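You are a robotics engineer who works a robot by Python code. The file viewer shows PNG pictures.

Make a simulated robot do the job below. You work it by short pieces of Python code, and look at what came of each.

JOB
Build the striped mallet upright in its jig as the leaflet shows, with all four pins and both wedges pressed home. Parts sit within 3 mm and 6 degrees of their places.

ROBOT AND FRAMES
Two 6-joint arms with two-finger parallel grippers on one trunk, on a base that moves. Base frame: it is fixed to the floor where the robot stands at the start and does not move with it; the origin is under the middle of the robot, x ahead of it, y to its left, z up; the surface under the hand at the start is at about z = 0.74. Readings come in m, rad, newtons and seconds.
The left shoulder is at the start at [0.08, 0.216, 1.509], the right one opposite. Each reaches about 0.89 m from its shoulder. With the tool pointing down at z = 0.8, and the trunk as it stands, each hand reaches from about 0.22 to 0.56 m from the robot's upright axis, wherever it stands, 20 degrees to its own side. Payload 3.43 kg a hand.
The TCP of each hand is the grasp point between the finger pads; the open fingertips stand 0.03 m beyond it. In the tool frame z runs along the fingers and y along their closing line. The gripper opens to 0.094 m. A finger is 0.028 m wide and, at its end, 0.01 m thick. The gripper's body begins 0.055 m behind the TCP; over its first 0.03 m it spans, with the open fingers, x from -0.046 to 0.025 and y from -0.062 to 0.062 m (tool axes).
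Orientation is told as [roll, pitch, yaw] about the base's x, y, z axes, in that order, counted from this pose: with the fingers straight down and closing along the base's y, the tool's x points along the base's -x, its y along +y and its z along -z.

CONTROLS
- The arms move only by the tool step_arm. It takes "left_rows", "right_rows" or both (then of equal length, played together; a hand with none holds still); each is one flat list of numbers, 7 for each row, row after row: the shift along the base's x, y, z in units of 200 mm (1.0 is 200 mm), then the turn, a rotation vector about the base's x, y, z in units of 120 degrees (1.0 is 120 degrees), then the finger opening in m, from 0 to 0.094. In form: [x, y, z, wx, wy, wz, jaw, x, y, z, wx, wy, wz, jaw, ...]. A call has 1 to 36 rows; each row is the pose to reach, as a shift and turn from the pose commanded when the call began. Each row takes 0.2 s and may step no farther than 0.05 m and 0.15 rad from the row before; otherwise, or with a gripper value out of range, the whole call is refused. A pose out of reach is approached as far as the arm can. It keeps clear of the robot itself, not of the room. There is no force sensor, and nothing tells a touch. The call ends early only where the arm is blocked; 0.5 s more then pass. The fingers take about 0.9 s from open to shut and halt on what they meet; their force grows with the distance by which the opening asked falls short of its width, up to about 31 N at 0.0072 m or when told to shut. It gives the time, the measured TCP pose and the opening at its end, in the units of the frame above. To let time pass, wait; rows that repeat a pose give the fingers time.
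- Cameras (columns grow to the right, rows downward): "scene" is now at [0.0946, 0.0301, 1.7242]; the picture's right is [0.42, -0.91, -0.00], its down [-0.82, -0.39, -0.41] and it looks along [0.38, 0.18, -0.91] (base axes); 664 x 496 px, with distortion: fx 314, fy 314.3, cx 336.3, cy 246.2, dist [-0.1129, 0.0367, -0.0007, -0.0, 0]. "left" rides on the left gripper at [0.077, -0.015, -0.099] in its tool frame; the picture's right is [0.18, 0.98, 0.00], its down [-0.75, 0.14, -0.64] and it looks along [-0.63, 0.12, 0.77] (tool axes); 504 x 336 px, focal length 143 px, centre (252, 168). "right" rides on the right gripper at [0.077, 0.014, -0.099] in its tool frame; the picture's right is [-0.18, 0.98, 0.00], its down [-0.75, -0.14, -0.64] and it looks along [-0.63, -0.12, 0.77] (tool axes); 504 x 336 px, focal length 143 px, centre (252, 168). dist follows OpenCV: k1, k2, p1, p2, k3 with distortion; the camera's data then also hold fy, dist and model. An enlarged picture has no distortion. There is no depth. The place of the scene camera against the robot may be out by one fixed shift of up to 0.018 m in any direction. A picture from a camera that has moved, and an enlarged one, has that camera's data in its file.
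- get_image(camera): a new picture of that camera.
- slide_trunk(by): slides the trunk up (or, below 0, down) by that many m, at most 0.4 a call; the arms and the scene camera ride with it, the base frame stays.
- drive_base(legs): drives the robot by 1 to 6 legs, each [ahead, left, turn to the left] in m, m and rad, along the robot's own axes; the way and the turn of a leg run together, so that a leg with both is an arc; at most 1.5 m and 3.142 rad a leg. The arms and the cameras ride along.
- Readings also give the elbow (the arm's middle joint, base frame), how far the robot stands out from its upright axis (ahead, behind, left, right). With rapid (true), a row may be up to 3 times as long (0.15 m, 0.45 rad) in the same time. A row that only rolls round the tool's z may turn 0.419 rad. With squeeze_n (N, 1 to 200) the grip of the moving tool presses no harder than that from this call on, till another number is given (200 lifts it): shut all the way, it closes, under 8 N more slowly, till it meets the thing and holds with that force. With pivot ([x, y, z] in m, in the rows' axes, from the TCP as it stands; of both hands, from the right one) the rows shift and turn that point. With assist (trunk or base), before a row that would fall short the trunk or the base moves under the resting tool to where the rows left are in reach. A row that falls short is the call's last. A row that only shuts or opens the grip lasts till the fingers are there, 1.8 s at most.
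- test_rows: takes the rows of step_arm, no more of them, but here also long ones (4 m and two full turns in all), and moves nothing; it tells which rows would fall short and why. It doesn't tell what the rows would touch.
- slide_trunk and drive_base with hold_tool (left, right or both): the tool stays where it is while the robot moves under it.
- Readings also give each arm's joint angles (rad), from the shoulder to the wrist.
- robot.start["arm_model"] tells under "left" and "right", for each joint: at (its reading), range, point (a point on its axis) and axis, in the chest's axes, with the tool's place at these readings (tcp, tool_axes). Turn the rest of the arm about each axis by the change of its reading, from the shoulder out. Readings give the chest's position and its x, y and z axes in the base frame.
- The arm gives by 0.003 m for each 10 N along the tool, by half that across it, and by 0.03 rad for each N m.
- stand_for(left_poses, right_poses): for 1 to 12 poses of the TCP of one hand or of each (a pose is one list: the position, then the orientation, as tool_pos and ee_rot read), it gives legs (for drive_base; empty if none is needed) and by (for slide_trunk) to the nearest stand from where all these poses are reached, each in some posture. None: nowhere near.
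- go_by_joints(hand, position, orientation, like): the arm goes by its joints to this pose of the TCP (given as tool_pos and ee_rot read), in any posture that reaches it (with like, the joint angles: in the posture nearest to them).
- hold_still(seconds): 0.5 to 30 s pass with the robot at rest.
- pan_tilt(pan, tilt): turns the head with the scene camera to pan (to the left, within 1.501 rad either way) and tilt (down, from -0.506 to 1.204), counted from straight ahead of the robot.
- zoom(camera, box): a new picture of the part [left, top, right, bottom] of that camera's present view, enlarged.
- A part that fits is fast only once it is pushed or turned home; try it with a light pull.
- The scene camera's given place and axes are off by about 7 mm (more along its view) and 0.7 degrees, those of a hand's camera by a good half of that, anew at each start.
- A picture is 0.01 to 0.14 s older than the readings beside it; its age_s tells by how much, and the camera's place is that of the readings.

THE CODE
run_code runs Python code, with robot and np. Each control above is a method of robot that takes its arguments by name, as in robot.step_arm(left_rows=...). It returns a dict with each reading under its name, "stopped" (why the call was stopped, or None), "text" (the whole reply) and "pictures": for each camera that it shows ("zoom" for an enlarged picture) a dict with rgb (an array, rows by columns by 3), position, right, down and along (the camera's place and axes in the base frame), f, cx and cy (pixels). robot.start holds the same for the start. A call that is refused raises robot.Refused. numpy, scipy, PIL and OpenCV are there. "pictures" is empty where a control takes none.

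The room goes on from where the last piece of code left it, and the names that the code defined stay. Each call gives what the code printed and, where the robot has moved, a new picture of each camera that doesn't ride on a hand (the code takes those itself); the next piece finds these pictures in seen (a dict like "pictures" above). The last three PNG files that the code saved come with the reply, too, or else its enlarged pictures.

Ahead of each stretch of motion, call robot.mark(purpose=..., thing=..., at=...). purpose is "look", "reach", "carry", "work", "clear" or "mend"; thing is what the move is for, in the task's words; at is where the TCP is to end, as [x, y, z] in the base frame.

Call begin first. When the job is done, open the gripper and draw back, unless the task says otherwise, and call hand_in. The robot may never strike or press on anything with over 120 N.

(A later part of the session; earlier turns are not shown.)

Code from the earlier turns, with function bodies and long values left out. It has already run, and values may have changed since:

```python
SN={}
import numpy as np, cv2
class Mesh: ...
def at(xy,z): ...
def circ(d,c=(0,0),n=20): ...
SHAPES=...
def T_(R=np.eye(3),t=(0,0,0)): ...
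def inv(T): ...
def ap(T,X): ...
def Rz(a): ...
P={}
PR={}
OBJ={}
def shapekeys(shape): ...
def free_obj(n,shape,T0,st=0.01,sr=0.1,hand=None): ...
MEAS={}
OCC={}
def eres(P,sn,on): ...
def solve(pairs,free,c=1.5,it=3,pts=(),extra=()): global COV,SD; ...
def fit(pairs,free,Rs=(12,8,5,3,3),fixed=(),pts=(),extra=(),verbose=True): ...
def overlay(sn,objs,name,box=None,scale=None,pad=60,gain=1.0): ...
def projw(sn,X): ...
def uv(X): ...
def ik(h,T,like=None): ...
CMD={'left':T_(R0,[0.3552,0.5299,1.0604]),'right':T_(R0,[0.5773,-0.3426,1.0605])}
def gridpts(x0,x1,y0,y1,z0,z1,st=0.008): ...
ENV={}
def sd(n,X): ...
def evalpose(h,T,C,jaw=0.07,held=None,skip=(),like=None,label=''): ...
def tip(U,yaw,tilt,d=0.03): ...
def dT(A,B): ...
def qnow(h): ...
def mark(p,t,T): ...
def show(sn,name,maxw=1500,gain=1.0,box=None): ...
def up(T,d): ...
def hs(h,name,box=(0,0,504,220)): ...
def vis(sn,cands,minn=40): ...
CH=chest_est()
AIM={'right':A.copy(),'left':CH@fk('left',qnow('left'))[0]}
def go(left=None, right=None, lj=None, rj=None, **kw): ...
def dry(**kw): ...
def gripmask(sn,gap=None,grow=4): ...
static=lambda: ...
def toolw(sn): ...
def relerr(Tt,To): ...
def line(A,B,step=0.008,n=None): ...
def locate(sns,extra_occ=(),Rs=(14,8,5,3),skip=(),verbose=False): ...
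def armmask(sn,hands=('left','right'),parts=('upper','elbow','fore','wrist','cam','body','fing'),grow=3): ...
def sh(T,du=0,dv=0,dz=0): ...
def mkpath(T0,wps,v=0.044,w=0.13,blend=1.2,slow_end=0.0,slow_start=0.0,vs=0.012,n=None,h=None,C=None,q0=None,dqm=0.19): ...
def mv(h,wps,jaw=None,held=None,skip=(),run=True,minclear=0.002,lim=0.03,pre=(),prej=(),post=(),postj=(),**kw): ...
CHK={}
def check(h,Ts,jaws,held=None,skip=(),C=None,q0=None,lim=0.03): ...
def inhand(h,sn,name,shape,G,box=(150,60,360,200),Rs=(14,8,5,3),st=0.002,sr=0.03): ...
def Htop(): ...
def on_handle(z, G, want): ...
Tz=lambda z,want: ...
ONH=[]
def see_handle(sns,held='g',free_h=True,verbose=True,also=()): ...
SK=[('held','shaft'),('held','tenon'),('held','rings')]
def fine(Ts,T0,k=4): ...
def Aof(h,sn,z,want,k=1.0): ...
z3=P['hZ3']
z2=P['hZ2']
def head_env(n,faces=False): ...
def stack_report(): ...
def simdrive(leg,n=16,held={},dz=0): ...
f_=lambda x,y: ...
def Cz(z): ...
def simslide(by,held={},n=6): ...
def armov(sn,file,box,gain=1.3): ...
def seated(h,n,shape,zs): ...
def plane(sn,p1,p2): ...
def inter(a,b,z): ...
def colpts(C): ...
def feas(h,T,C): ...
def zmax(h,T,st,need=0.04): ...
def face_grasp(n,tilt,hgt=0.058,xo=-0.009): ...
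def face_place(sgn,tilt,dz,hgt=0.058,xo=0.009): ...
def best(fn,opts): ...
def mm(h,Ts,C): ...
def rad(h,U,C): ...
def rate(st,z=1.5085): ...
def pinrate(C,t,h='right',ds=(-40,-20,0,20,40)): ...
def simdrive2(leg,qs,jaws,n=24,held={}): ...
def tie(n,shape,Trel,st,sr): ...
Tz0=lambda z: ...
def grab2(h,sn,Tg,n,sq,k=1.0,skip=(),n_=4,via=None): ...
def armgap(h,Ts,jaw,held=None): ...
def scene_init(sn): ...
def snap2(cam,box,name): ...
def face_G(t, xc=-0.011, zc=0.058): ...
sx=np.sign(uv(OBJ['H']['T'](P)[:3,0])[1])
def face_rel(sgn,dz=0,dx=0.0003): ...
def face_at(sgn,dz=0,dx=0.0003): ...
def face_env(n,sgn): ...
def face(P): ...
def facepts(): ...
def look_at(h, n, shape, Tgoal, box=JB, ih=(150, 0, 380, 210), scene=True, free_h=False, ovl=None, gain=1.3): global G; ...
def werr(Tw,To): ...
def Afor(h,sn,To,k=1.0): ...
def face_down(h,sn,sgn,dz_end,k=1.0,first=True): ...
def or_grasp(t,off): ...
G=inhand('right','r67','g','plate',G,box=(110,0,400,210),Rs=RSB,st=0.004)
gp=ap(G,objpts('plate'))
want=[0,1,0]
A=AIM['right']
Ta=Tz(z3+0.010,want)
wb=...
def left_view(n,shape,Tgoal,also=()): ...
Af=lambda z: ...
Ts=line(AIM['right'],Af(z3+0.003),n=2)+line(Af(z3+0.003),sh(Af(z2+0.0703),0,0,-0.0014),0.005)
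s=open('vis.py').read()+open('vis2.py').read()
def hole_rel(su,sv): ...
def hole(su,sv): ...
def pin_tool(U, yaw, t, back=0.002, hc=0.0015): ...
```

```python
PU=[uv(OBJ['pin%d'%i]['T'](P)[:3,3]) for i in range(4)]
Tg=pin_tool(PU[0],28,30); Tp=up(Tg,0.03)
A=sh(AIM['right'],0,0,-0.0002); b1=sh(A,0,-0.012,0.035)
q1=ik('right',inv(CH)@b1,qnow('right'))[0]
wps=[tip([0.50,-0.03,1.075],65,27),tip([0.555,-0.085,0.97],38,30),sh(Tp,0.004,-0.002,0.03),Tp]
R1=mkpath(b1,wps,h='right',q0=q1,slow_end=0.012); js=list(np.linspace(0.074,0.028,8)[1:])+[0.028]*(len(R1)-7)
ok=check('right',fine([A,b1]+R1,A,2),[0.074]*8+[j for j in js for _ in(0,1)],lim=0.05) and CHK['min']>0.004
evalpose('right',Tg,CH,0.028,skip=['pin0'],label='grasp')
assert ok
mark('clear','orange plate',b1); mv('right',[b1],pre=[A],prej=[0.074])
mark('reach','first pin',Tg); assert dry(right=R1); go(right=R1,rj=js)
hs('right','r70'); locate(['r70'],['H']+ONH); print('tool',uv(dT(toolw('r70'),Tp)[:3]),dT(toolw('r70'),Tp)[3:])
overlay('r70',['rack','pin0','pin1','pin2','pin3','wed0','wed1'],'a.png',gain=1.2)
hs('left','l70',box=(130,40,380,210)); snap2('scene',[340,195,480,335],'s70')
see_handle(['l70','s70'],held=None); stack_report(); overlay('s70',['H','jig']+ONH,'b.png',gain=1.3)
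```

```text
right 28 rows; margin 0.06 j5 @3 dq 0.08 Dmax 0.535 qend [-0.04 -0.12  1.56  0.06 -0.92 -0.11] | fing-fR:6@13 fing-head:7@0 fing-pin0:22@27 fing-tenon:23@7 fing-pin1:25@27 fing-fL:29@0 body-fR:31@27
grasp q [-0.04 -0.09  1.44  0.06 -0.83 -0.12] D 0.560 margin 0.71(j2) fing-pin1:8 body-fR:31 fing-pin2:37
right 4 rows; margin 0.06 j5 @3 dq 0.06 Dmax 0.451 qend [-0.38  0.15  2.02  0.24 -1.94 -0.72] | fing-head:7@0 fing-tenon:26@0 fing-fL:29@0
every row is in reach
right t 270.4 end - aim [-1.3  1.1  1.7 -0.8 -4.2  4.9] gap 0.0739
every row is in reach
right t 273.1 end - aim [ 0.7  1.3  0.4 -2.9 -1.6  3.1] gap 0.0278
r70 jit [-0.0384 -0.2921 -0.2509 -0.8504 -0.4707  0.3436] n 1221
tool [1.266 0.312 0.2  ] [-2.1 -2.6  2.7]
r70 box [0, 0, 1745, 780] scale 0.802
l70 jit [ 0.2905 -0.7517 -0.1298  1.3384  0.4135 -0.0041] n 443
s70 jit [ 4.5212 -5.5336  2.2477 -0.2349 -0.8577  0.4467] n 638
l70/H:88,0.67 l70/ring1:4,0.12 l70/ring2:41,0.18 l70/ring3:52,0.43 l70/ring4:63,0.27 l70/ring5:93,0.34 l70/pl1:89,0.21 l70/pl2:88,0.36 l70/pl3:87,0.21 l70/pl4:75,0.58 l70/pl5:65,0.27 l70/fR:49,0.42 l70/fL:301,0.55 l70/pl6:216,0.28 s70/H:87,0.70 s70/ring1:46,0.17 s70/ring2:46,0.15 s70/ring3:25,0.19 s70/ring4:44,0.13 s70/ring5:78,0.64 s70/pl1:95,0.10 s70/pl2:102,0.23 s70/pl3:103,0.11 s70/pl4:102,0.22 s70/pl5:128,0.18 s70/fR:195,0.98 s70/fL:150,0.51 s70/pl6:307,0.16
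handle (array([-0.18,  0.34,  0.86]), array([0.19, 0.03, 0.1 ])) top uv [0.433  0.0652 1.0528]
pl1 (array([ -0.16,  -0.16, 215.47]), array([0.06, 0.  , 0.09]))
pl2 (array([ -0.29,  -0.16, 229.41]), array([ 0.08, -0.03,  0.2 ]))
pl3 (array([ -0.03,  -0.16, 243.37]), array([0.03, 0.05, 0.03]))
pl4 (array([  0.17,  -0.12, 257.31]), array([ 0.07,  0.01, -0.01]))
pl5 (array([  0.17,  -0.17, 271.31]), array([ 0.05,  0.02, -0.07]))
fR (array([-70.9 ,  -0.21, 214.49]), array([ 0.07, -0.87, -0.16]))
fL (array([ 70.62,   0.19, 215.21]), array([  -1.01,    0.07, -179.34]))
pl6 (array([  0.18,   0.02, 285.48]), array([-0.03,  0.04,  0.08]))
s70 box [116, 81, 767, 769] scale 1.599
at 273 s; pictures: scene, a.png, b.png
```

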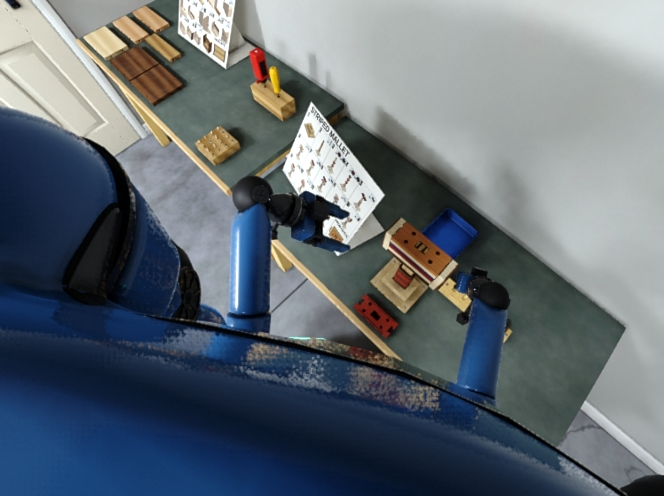

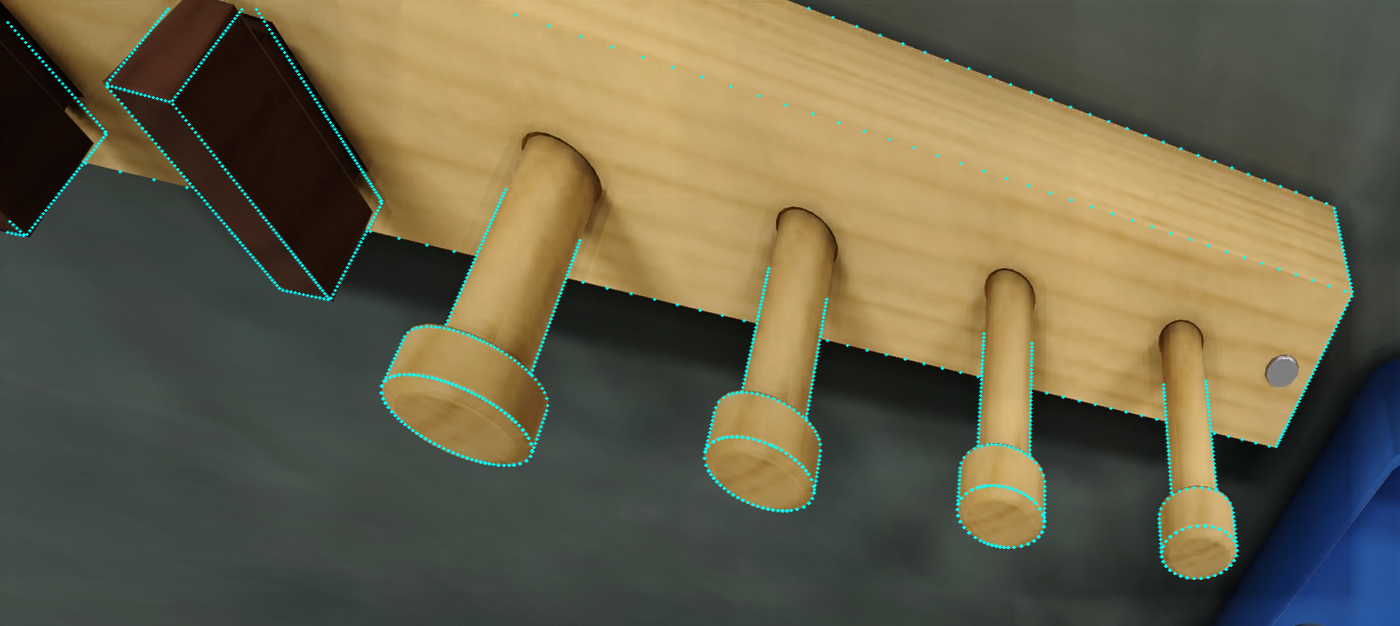

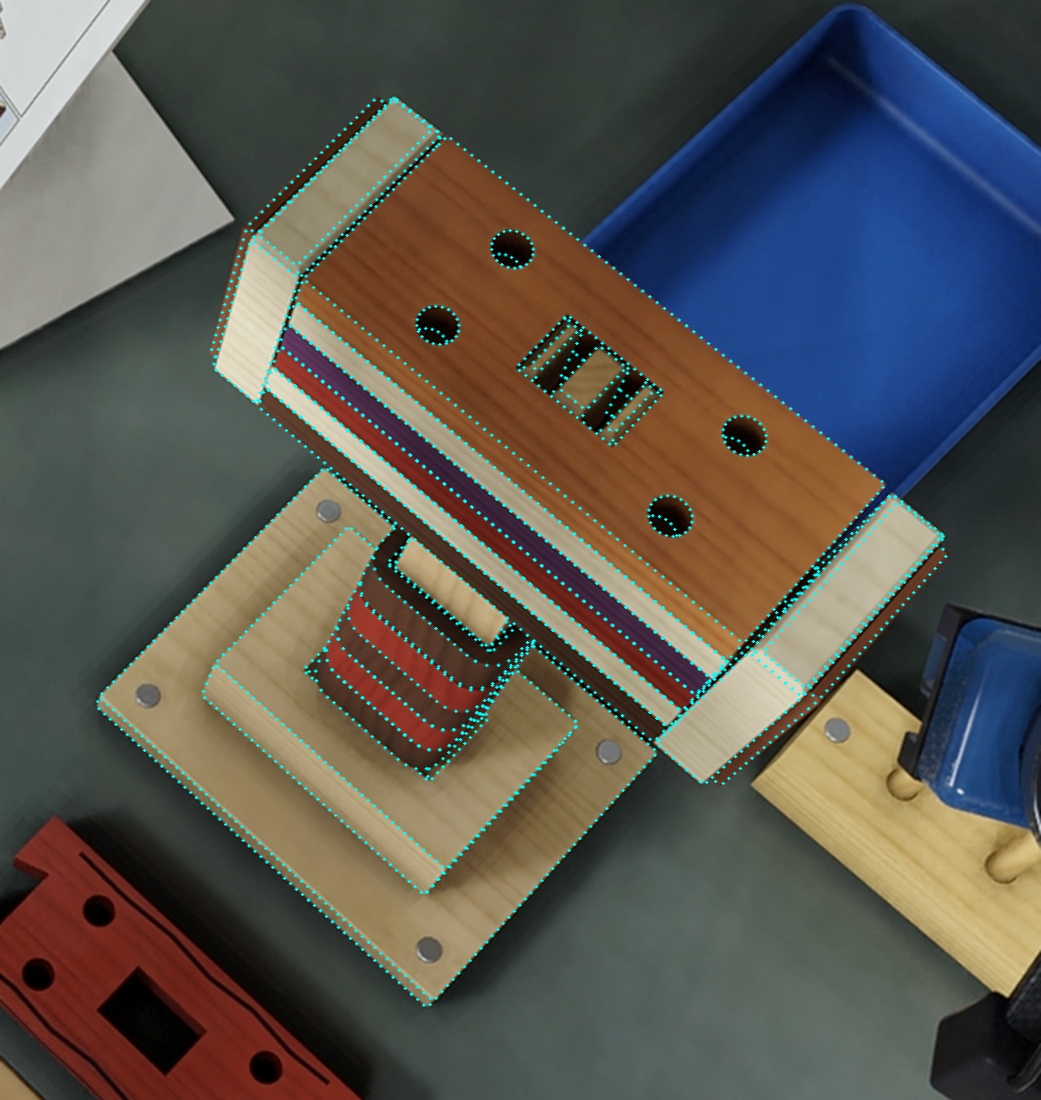

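```python
G=grab2('right','r70',Tg,'pin0',31,k=0.8)
G=inhand('right','r71','g','pin',G,box=(190,20,320,170),Rs=(16,10,6,4,3),st=0.002,sr=0.015)
overlay('r71',['g'],'a.png',gain=1.2,pad=150)
def corner(G): 
    c=ap(inv(G),[0.014,0,0.03]); f=inv(G)[:3,2].copy(); f[2]=0; f/=np.linalg.norm(f); print('low corner: ahead %.1f side %.1f up %.1f'%(c@f*1000,c@np.cross([0,0,1],f)*1000,c[2]*1000))
corner(G)
```

```text
right 3 rows; margin 0.69 j2 @0 dq 0.05 Dmax 0.560 qend [-0.04 -0.1   1.44  0.06 -0.83 -0.12] | fing-pin1:7@2
every row is in reach
right t 274.8 end - aim [-0.3  0.2  1.1 -3.   2.1  0.5] gap 0.0145
r71/g:90,0.32
in hand (array([-0.48, -0.38,  0.45]), array([ 0.41, -1.04, -0.02]))
r71 box [163, 336, 557, 900] scale 1.950
low corner: ahead -1.4 side -0.1 up 1.1
at 275 s; pictures: scene, a.png
```

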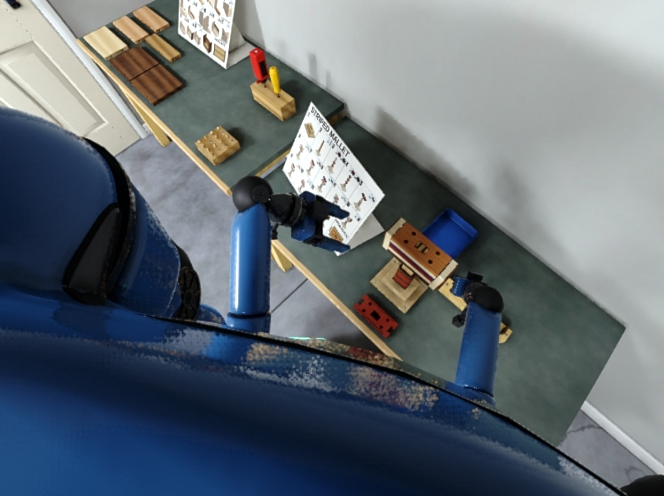

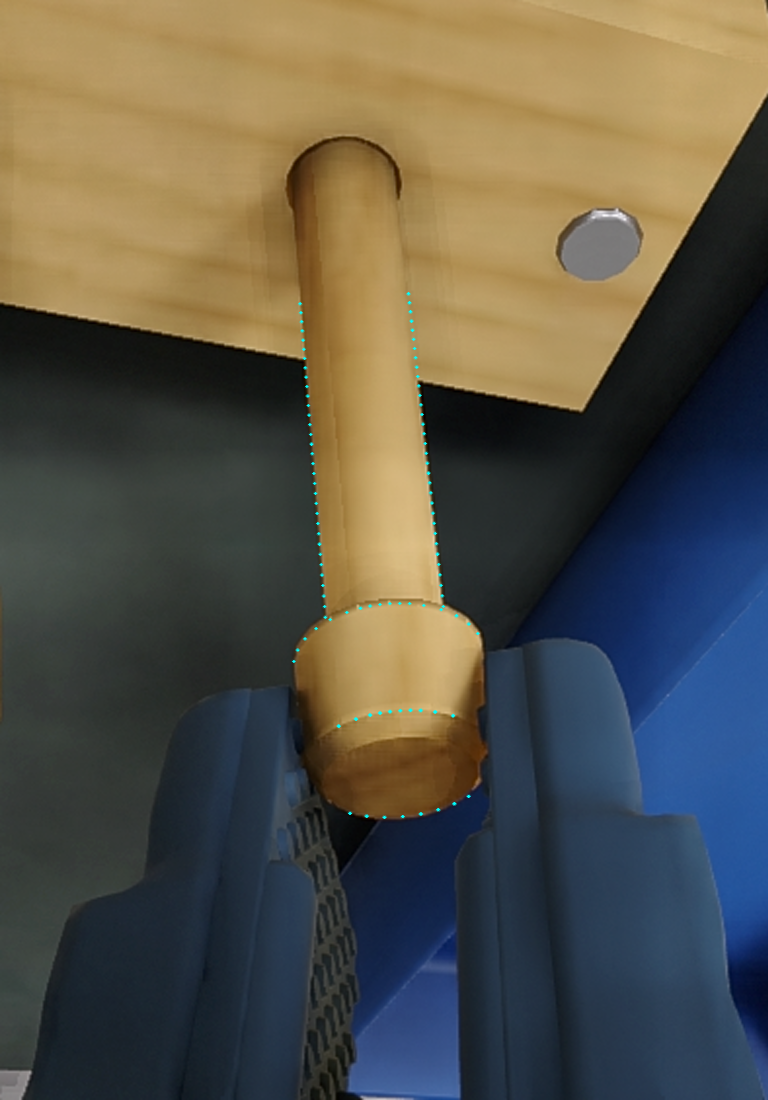

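```python
def pinpts(L=0.0853): return np.r_[gridpts(-.005,.005,-.005,.005,-L,0,0.005),gridpts(-.007,.007,-.007,.007,0,0.011,0.006)]
def pin_pose(su,sv,dz,yaw,G):
    # the pin on the hole's axis, dz over its seat, turned so that the tool points along yaw
    To=hole(su,sv)@Tz0(dz); f=uv((To@inv(G))[:3,2]); a=np.radians(yaw)-np.arctan2(f[1],f[0]); return To@T_(Rz(a),[0,0,0])
def pin_carry(su,sv,yaw,dz,run=True):
    global gp
    gp=ap(G,pinpts()); A=AIM['right']; Ta=pin_pose(su,sv,dz,yaw,G)@inv(G); a=uv(A[:3,3]+A[:3,2]*0.03); b=uv(Ta[:3,3]+Ta[:3,2]*0.03)
    pre=[sh(A,0,0,0.008),sh(A,0,0,0.024),sh(A,0,0,0.048)]
    wps=[sh(A,0.004,0,0.16),tip([0.535,0.5*(a[1]+b[1])-0.03,b[2]+0.012],yaw-3,33),sh(Ta,0.014,-0.008,0.016),Ta]
    Ts=mkpath(sh(A,0,0,0.04),wps,h='right',slow_end=0.012); Ts=pre+[T for T in Ts if T[2,3]>pre[-1][2,3]+0.018]
    ok=check('right',fine(Ts,A),[0.0145]*200,gp,[('held','rack'),('held','table')],lim=0.04) and dry(right=Ts); m=CHK['min']; g_=armgap('right',Ts,0.0145,gp)
    print([round(float(min(sd(n,ap(T,gp)).min() for n in ENV if n not in('rack','table'))*1000)) for T in Ts])
    if run: assert ok and m>0.003 and g_>0.03; go(right=Ts)
pin_carry(-1,1,38,0.0853+0.006,run=False)
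```

```text
right 60 rows; margin 0.09 j5 @51 dq 0.03 Dmax 0.558 qend [-0.64  0.14  2.23 -0.17 -1.89  0.27] | held-head:6@59 fing-pin1:12@0 held-tenon:14@53 held-pin1:22@0 held-fL:27@59 body-fR:29@22
every row is in reach
gap to the other arm 0.128
[22, 24, 24, 25, 37, 75, 71, 67, 64, 55, 36, 20, 16, 13, 6]
at 275 s; pictures: scene
```

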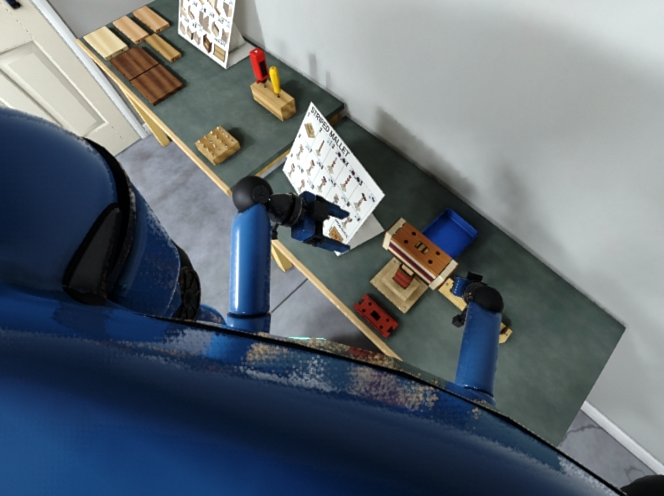

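```python
mark('carry','first pin',pin_pose(-1,1,0,38,G)@inv(G))
pin_carry(-1,1,38,0.0853+0.006)
hs('right','r72',box=(100,0,400,200)); hs('left','l72',box=(150,60,350,210)); snap2('scene',[340,185,480,325],'s72')
show('r72','a.png',gain=1.3,maxw=1400); show('l72','b.png',gain=1.3,maxw=1300); show('s72','c.png',gain=1.3,maxw=1100)
```

```text
right 60 rows; margin 0.09 j5 @51 dq 0.03 Dmax 0.558 qend [-0.64  0.14  2.23 -0.17 -1.89  0.27] | held-head:6@59 fing-pin1:12@0 held-tenon:14@53 held-pin1:22@0 held-fL:27@59 body-fR:29@22
every row is in reach
gap to the other arm 0.128
[22, 24, 24, 25, 37, 75, 71, 67, 64, 55, 36, 20, 16, 13, 6]
right t 278.6 end - aim [ 0.3  1.   1.3 -1.4  2.8  5.3] gap 0.0145
r72 scale 0.7778 (1200, 1800, 3)
l72 scale 1.0833 (900, 1200, 3)
s72 scale 1.2987 (849, 847, 3)
at 279 s; pictures: scene, a.png, b.png, c.png
```

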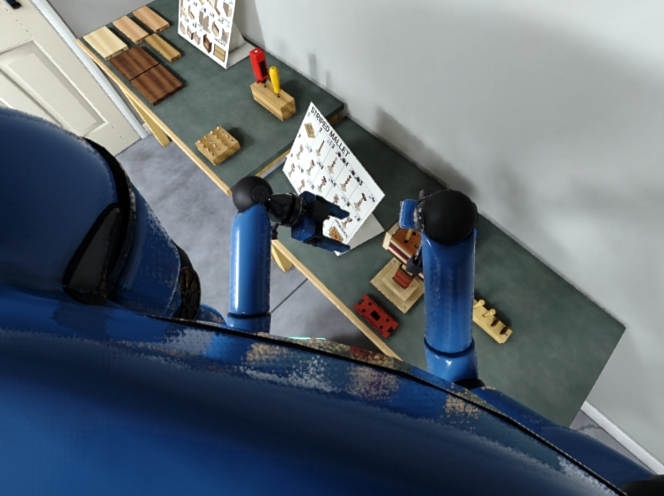

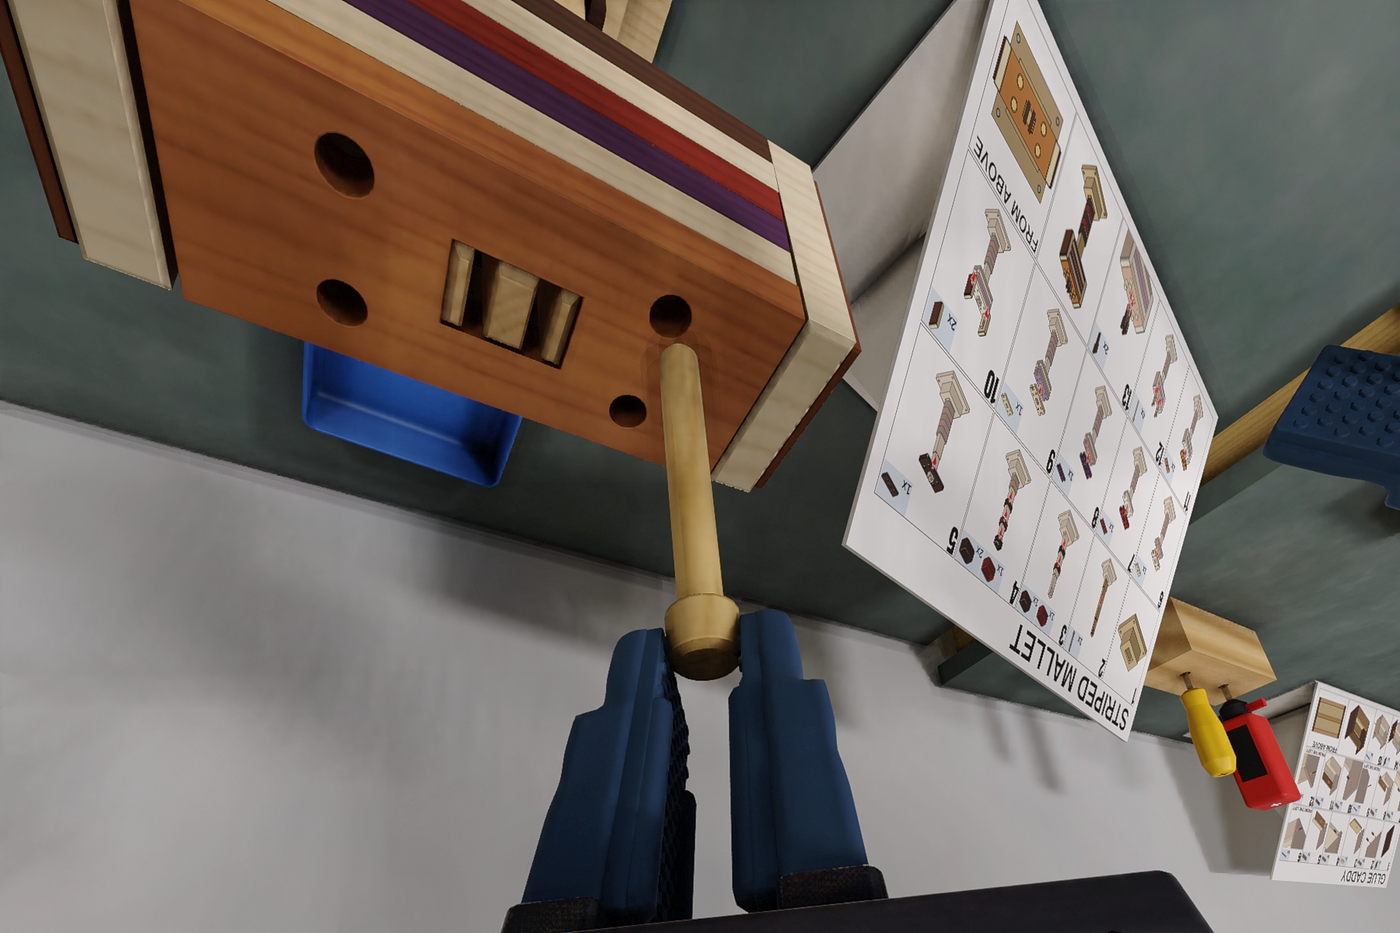

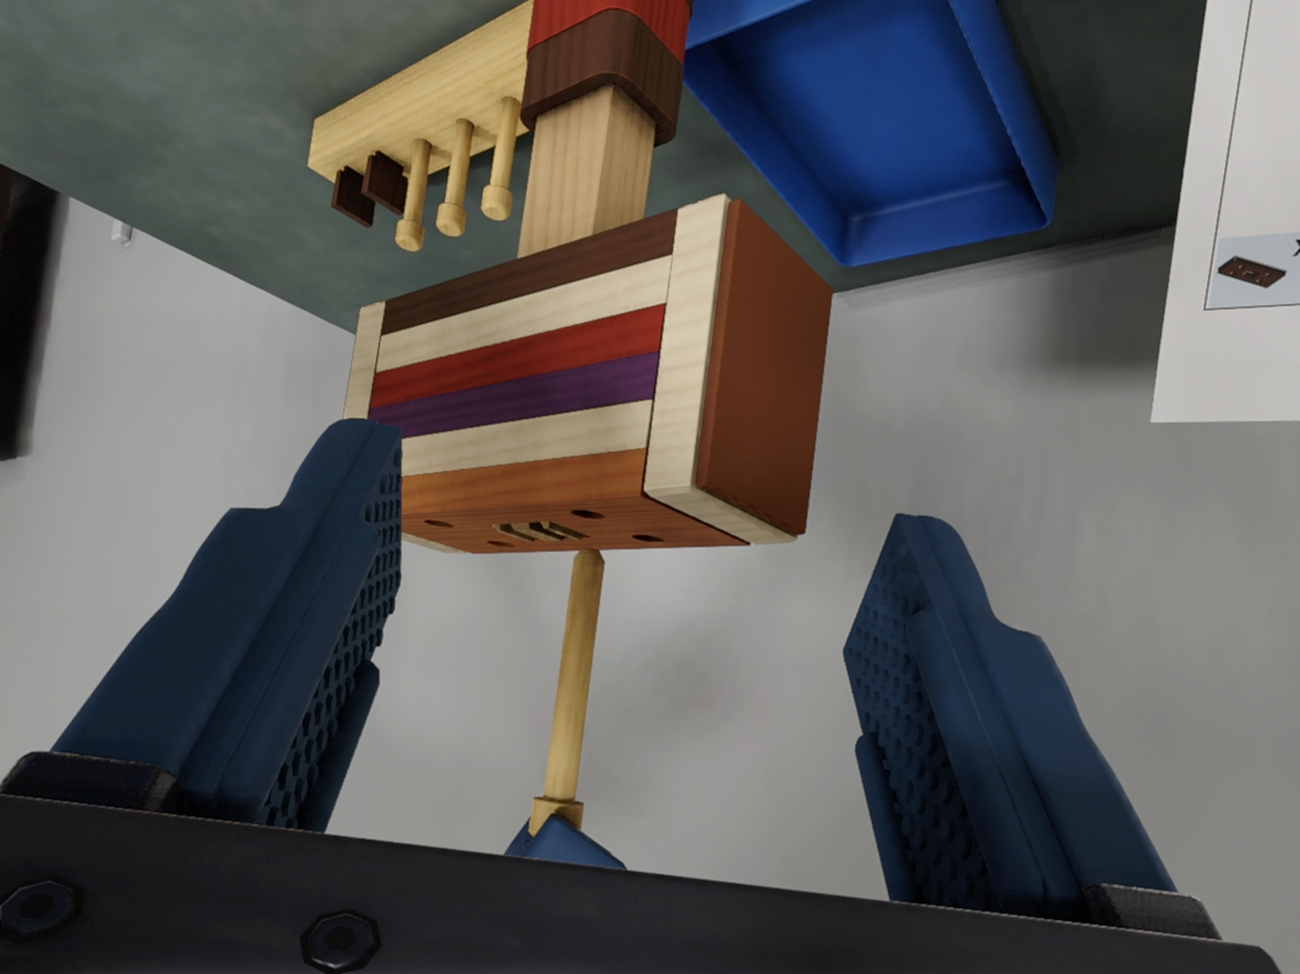

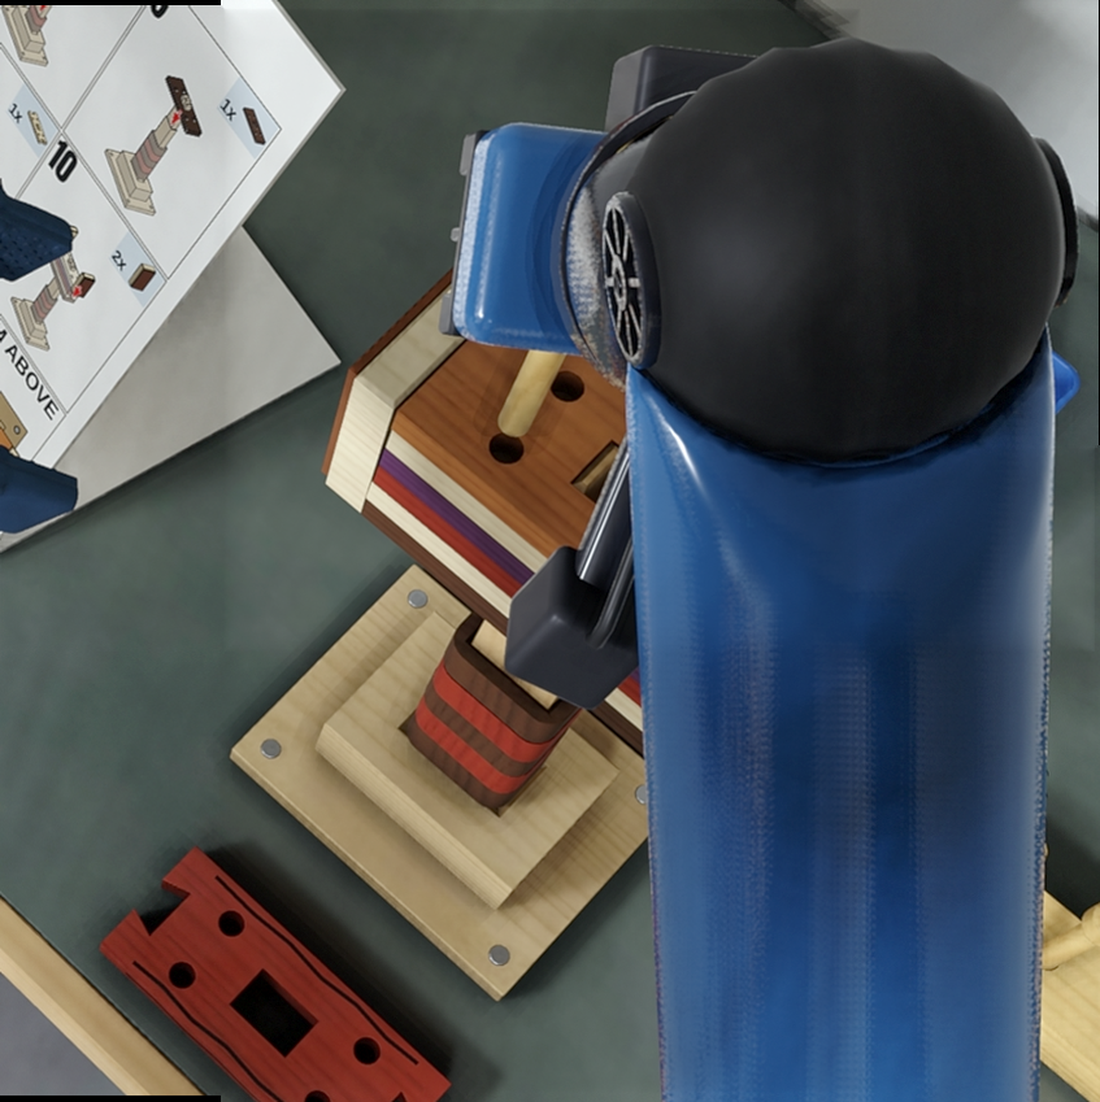

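```python
def qpin(P):
    m=Mesh(); z=np.zeros(32); s=circ(P['qD'],n=32); t=circ(P['qTd'],n=32); h=circ(P['qHd'],n=32); h2=circ(P['qHd']-2*P['qC'],n=32)
    m.loft([at(t,-P['qL']),at(s,-P['qL']+P['qTl']),at(s,0)],sharp=[1,0,0],long=z); m.cap(at(t,-P['qL']))
    m.loft([at(h,0),at(h,P['qHh']-P['qCz']),at(h2,P['qHh'])],sharp=[1,1,1],long=z); m.cap(at(h2,P['qHh'])); m.cap(at(h,0)); return m.done()
SHAPES['qpin']=(qpin,'q')
for k,v,sg in[('qD',.01,.0001),('qTd',.006,.001),('qHd',.016,.0002),('qC',.0015,.0007),('qCz',.0015,.0007),('qL',.080,.004),('qTl',.004,.001),('qHh',.0115,.001)]: P[k]=v; PR[k]=(v,sg)
qk=shapekeys('qpin'); print(qk)
def cams(n,hand_gap=None,box=[340,185,480,325],rbox=(100,0,400,200),new=True,occ=('gw',),free_h=True,scene=True):
    r,l,s='r%d'%n,'l%d'%n,'s%d'%n
    if new:
        hs('right',r,box=rbox); hs('left',l,box=(150,60,350,210))
        if scene: snap2('scene',box,s)
    gripmask(r); gripmask(l); armmask(l,hands=('right',),parts=('body','fing','cam','wrist'),grow=1); sns=[r,l]
    if scene: SN[s].pop('mask',None); armmask(s); sns.append(s)
    pa=[]
    for sn in sns: OCC[sn]=['H','leaf']+ONH+list(occ); pa+=vis(sn,static(),30)
    top=['H']+ONH
    pb=[(sn,o) for sn in sns for o in top]
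    fit(pa+pb,lambda k:k.split('.')[0] in sns,Rs=(14,8,5),verbose=False)
    fit(pb,lambda k:k.split('.')[0] in sns or (free_h and k.split('.')[0] in top),Rs=(5,4,3),fixed=pa,verbose=False)
    print('rms',' '.join('%s %.2f'%(sn,np.sqrt(np.mean(np.concatenate([eres(P,sn,o) for o in top if (sn,o) in MEAS and len(MEAS[sn,o][0])])**2))) for sn in sns),'top',(uv(Htop()[:3,3])*1000).round(1))
    return sns
free_obj('gw','qpin',CMD['right']@G,0.003,0.03)
sns=cams(72,new=False)
free_obj('gw','qpin',toolw('r72')@G,0.003,0.03)
fit([(sn,'gw') for sn in sns],lambda k:k.startswith('gw.') or k in qk,Rs=(24,18,12,8,5,3,3))
print({k:(round(float(P[k])*1000,2),round(float(SD[k])*1000,2)) for k in qk})
def pin_err(su,sv,name='gw'):
    T=OBJ[name]['T'](P); Hh=OBJ['pl6']['T'](P)@T_(np.eye(3),[sv*sx*0.037,-su*sx*0.015,0.0139]); d=lambda X:(uv(X-Hh[:3,3])*1000).round(2)
    print('tip',d(ap(T,[0,0,-P['qL']])),'head',d(T[:3,3]),'axis of holes',(uv(Hh[:3,2])[:2]*80).round(2))
pin_err(-1,1)
overlay('r72',['gw','pl6'],'a.png',gain=1.3,box=[700,300,1100,950]); overlay('l72',['gw','pl6'],'b.png',gain=1.3,box=[400,420,700,800])
```

```text
['qD', 'qTd', 'qHd', 'qC', 'qCz', 'qL', 'qTl', 'qHh']
rms r72 0.74 l72 0.79 s72 0.65 top [ 433.    65.4 1052.8]
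r72/gw:139,0.12 l72/gw:97,0.22 s72/gw:11,0.16
{'qD': (10.0, 0.05), 'qTd': (5.67, 0.5), 'qHd': (15.98, 0.15), 'qC': (1.56, 0.14), 'qCz': (1.45, 0.15), 'qL': (79.26, 0.23), 'qTl': (3.65, 0.65), 'qHh': (11.99, 0.13)}
tip [ 1.35  1.84 10.8 ] head [ 2.52  2.04 90.06] axis of holes [0.31 0.1 ]
r72 box [700, 300, 1100, 950] scale 1.692
l72 box [400, 420, 700, 800] scale 2.895
at 279 s; pictures: a.png, b.png
```

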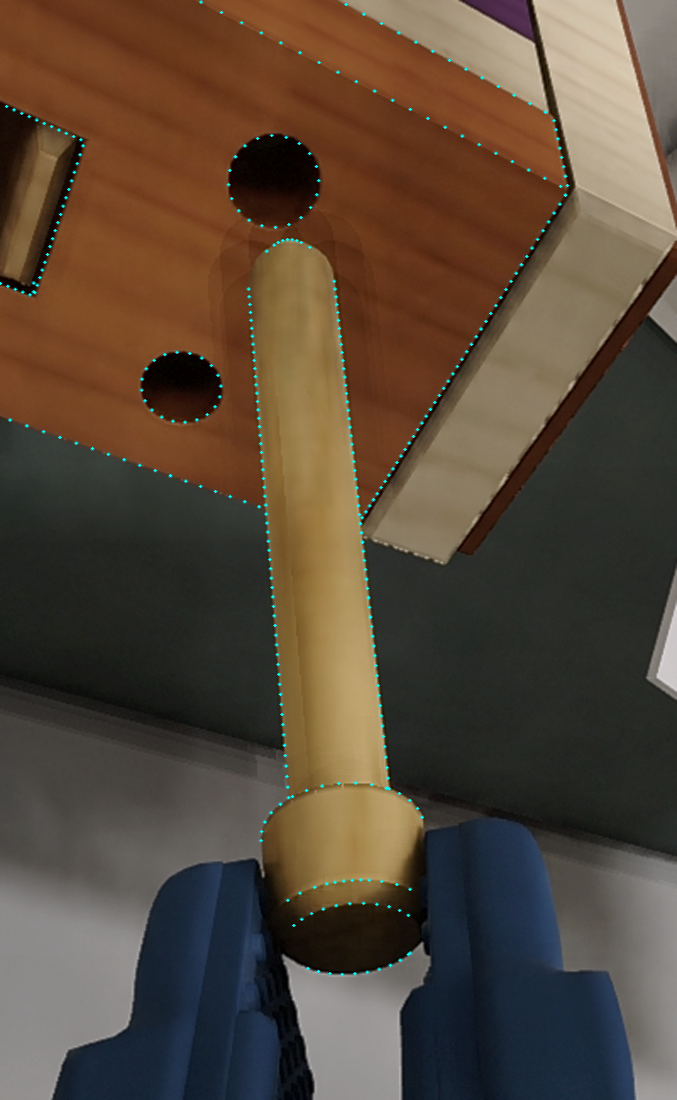

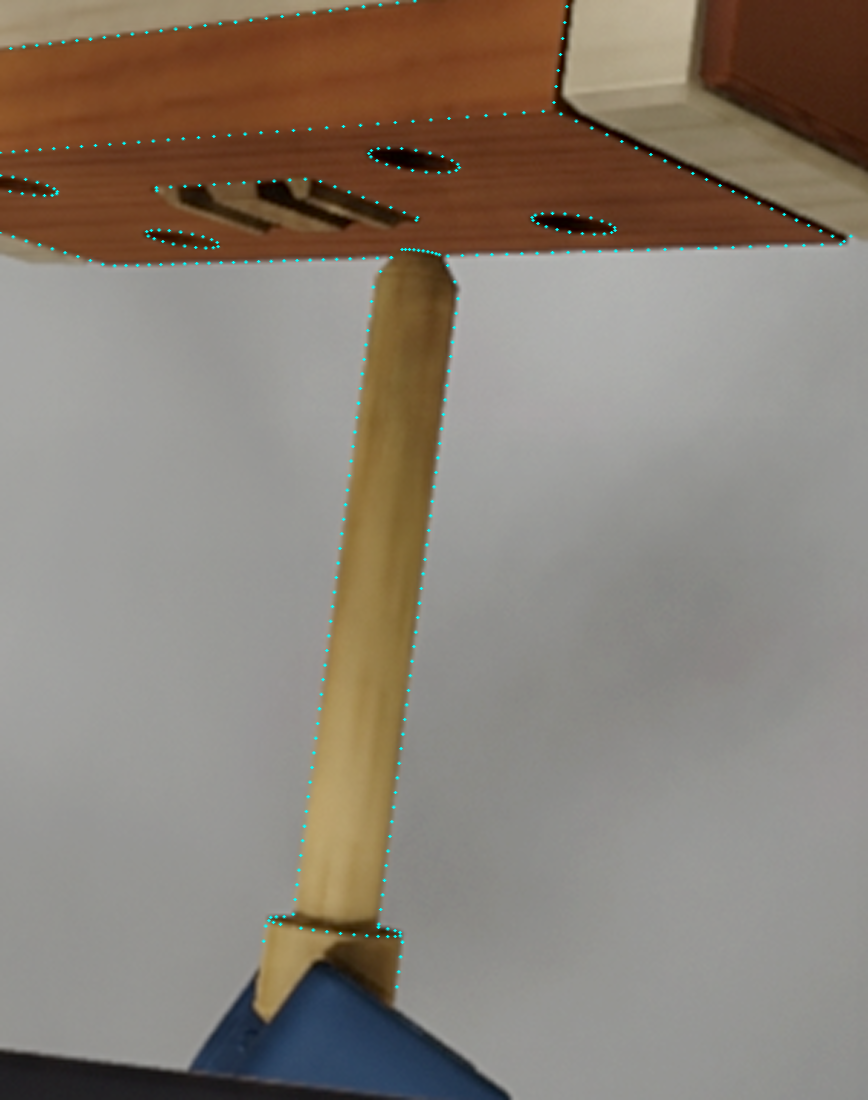

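```python
def hole(su,sv):
    T=OBJ['H']['T'](P).copy(); T[:3,3]=ap(OBJ['pl6']['T'](P),[sv*sx*0.037,-su*sx*0.015,0.0139]); return T
def pin_down(sn,su,sv,yaw,dz_end,k=0.9,run=True,extra=()):
    global G,gp
    G=inv(toolw(sn))@OBJ['gw']['T'](P); gp=ap(G,pinpts(0.0793)); L=P['qL']
    Af=lambda dz:Afor('right',sn,pin_pose(su,sv,dz,yaw,G),k)
    Ts=line(AIM['right'],Af(L+0.003),n=2); Ts+=line(Ts[-1],Af(L-0.009),0.004)
    Ts+=mkpath(Ts[-1],[Af(dz_end)],v=0.018,slow_end=0.008,vs=0.004,h='right')
    ok=check('right',Ts,[0.0145]*99,gp,[('held','head'),('held','tenon')]) and dry(right=Ts)
    if run: assert ok and CHK['min']>-0.0005; go(right=Ts)
    return Af
Af=pin_down('r72',-1,1,38,0.0)
def pin_look(n,su,sv,name='gw',scene=False,T0=None):
    r,l='r%d'%n,'l%d'%n
    free_obj(name,'qpin',CMD['right']@G if T0 is None else T0,[0.002,0.002,0.004],0.01)
    sns=cams(n,scene=scene,occ=(name,))
    if T0 is None: free_obj(name,'qpin',toolw(r)@G,[0.001,0.001,0.002],0.01)
    fit([(sn,name) for sn in sns],lambda k:k.startswith(name+'.'),Rs=(12,8,5,3,3)); pin_err(su,sv,name)
    print('tool-aim',uv(dT(toolw(r),AIM['right'])[:3]).round(2),'slip',relerr(G,inv(toolw(r))@OBJ[name]['T'](P)))
    for sn,f,d in((r,'a.png',170),(l,'b.png',110)):
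        c=projw(sn,OBJ[name]['T'](P)[:3,3]).ravel().astype(int); overlay(sn,[name,'pl6'],f,gain=1.4,box=[max(0,c[0]-d),max(0,c[1]-d),c[0]+d,c[1]+d],scale=450/d)
pin_look(73,-1,1)
```

```text
right 13 rows; margin 0.14 j5 @0 dq 0.06 Dmax 0.410 qend [-0.65 -0.01  2.08 -0.17 -1.59  0.32] | fing-head:2@12 fing-tenon:5@12 held-shaft:12@12 fing-fL:16@12 held-fL:25@12
every row is in reach
right t 281.5 end - aim [-1.3  1.6  4.8  8.1 -4.4  4. ] gap 0.0145
rms r73 0.88 l73 0.81 top [ 430.8   66.5 1053.1]
r73/gw:45,0.43 l73/gw:20,0.45
tip [ -0.13  -0.11 -73.74] head [-0.08  0.14  5.53] axis of holes [-0.48  1.14]
tool-aim [-1.7   2.47  5.4 ] slip (array([-0.69, -0.6 ,  0.95]), array([-0.4 ,  0.26, -0.01]))
r73 box [731, 623, 1071, 963] scale 2.647
l73 box [432, 378, 652, 598] scale 4.091
at 282 s; pictures: scene, a.png, b.png
```

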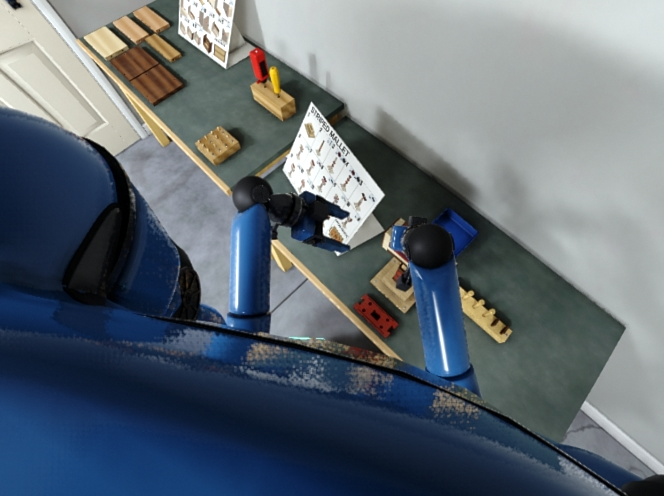

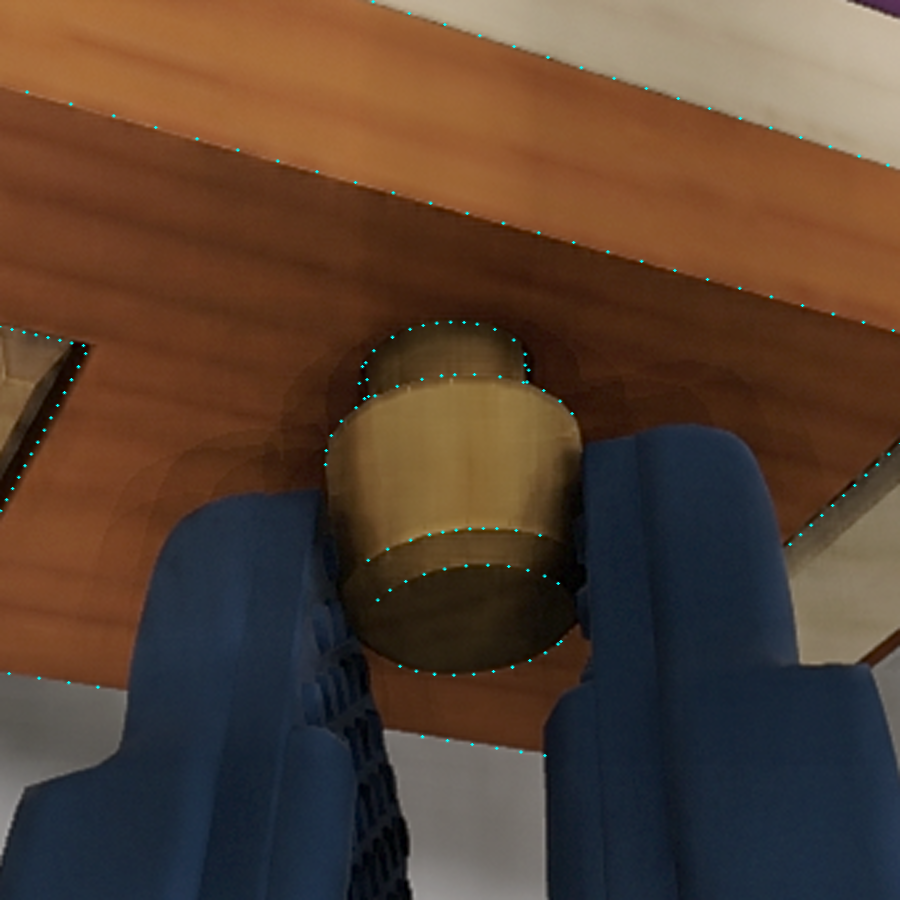

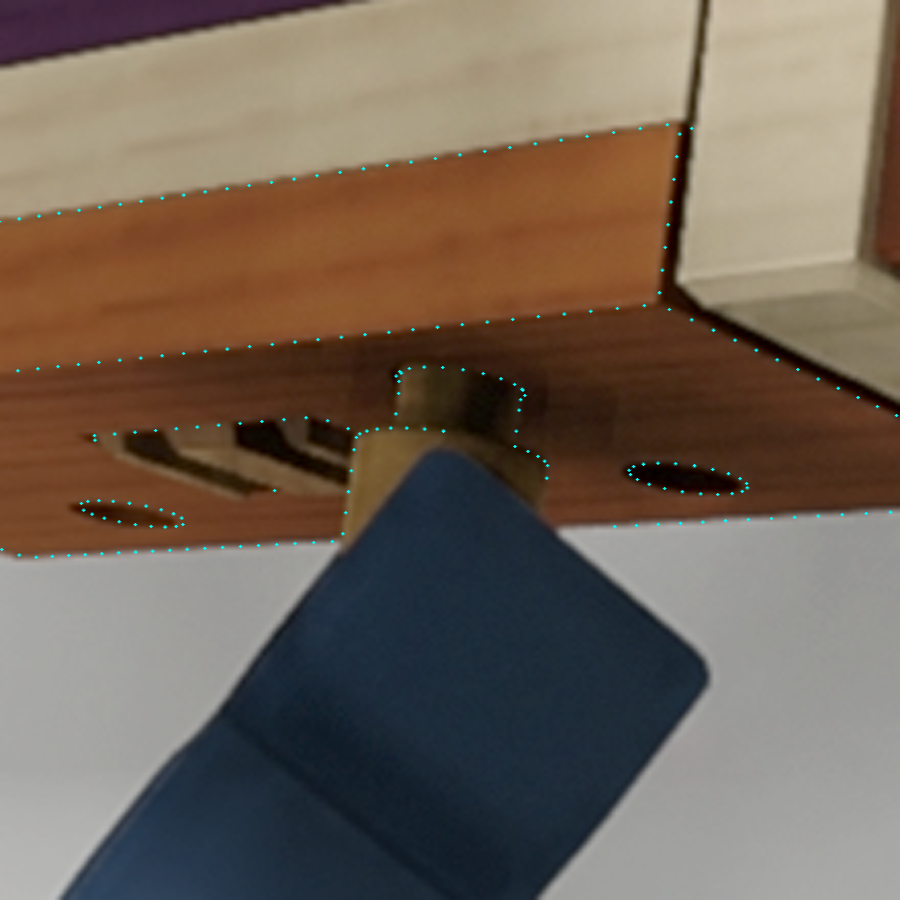

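```python
A0=AIM['right'].copy(); fw=np.array([np.cos(np.radians(38)),np.sin(np.radians(38))])
def pressed(A,d): return sh(A,*(fw*d*0.2),-d)
mark('work','first pin',A0)
go(right=[pressed(A0,d) for d in(0.002,0.004,0.006,0.007)])
pin_look(74,-1,1)
```

```text
right t 282.5 end - aim [-1.9  1.1  6.6  7.7 -3.9  4.4] gap 0.0145
rms r74 0.86 l74 0.84 top [ 431.9   66.6 1053.2]
r74/gw:40,0.28 l74/gw:17,0.47
tip [ -0.03  -0.35 -79.32] head [ 0.03  0.14 -0.06] axis of holes [-0.35  1.37]
tool-aim [-1.92  1.81  6.9 ] slip (array([-0.59, -0.62,  0.89]), array([-0.54,  0.21, -0.01]))
r74 box [731, 623, 1071, 963] scale 2.647
l74 box [436, 362, 656, 582] scale 4.091
at 283 s; pictures: scene, a.png, b.png
```

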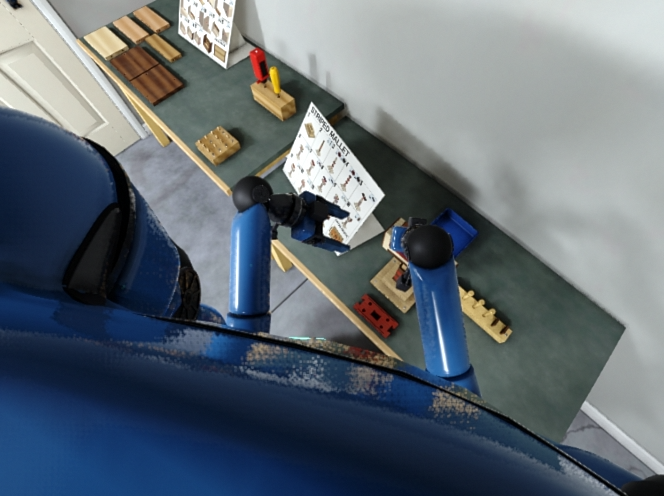

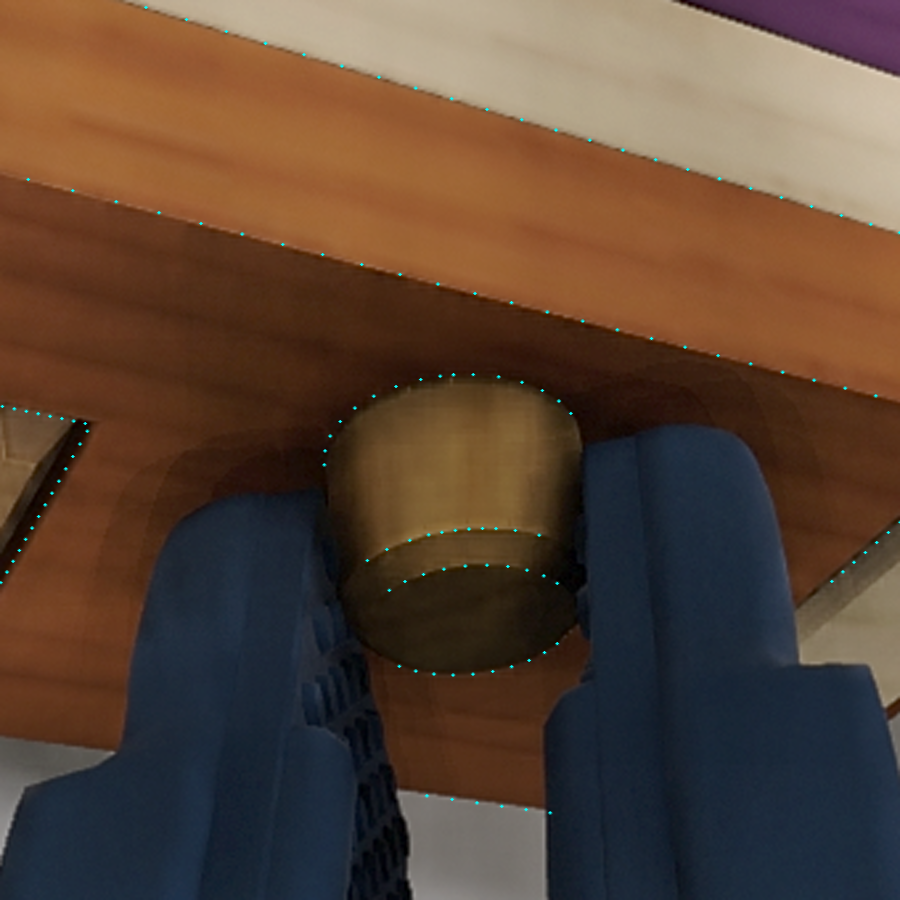

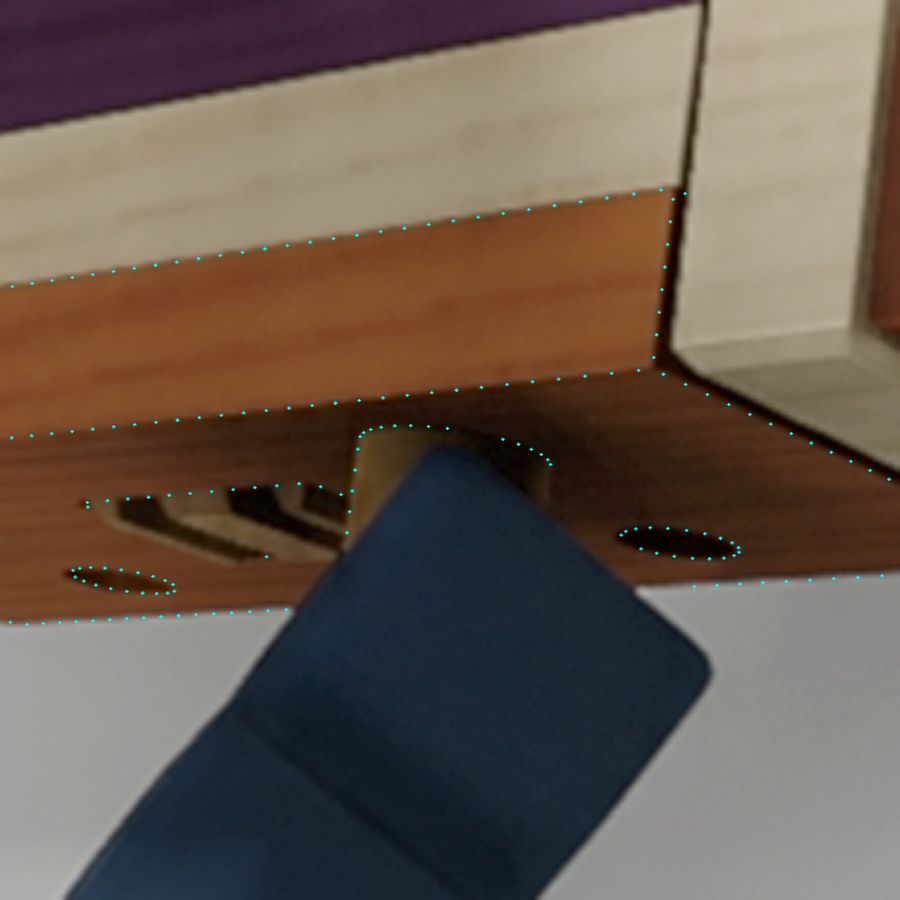

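```python
go(right=[pressed(A0,d) for d in(0.009,0.009,0.004,0.001)])
Au=pressed(A0,0.001)
go(right=[sh(Au,0,0,d) for d in(0.0,0.002,0.004,0.005)],squeeze_n=2)
pin_look(75,-1,1,T0=OBJ['gw']['T'](P).copy())
```

```text
right t 283.8 end - aim [-1.1 -0.3  1.1  0.4  0.5  4.6] gap 0.0145
right t 285.0 end - aim [-0.6  1.3  0.4 -5.6  1.7  3.5] gap 0.0158
rms r75 0.85 l75 0.83 top [ 431.9   65.7 1052.8]
r75/gw:64,0.20 l75/gw:25,0.38
tip [ -0.21  -0.16 -79.13] head [-0.03  0.    0.13] axis of holes [-0.07  0.04]
tool-aim [-0.28  1.36  0.2 ] slip (array([-0.35, -0.35, -3.23]), array([ 0.13, -0.11,  0.07]))
r75 box [730, 604, 1070, 944] scale 2.647
l75 box [430, 364, 650, 584] scale 4.091
at 285 s; pictures: scene, a.png, b.png
```

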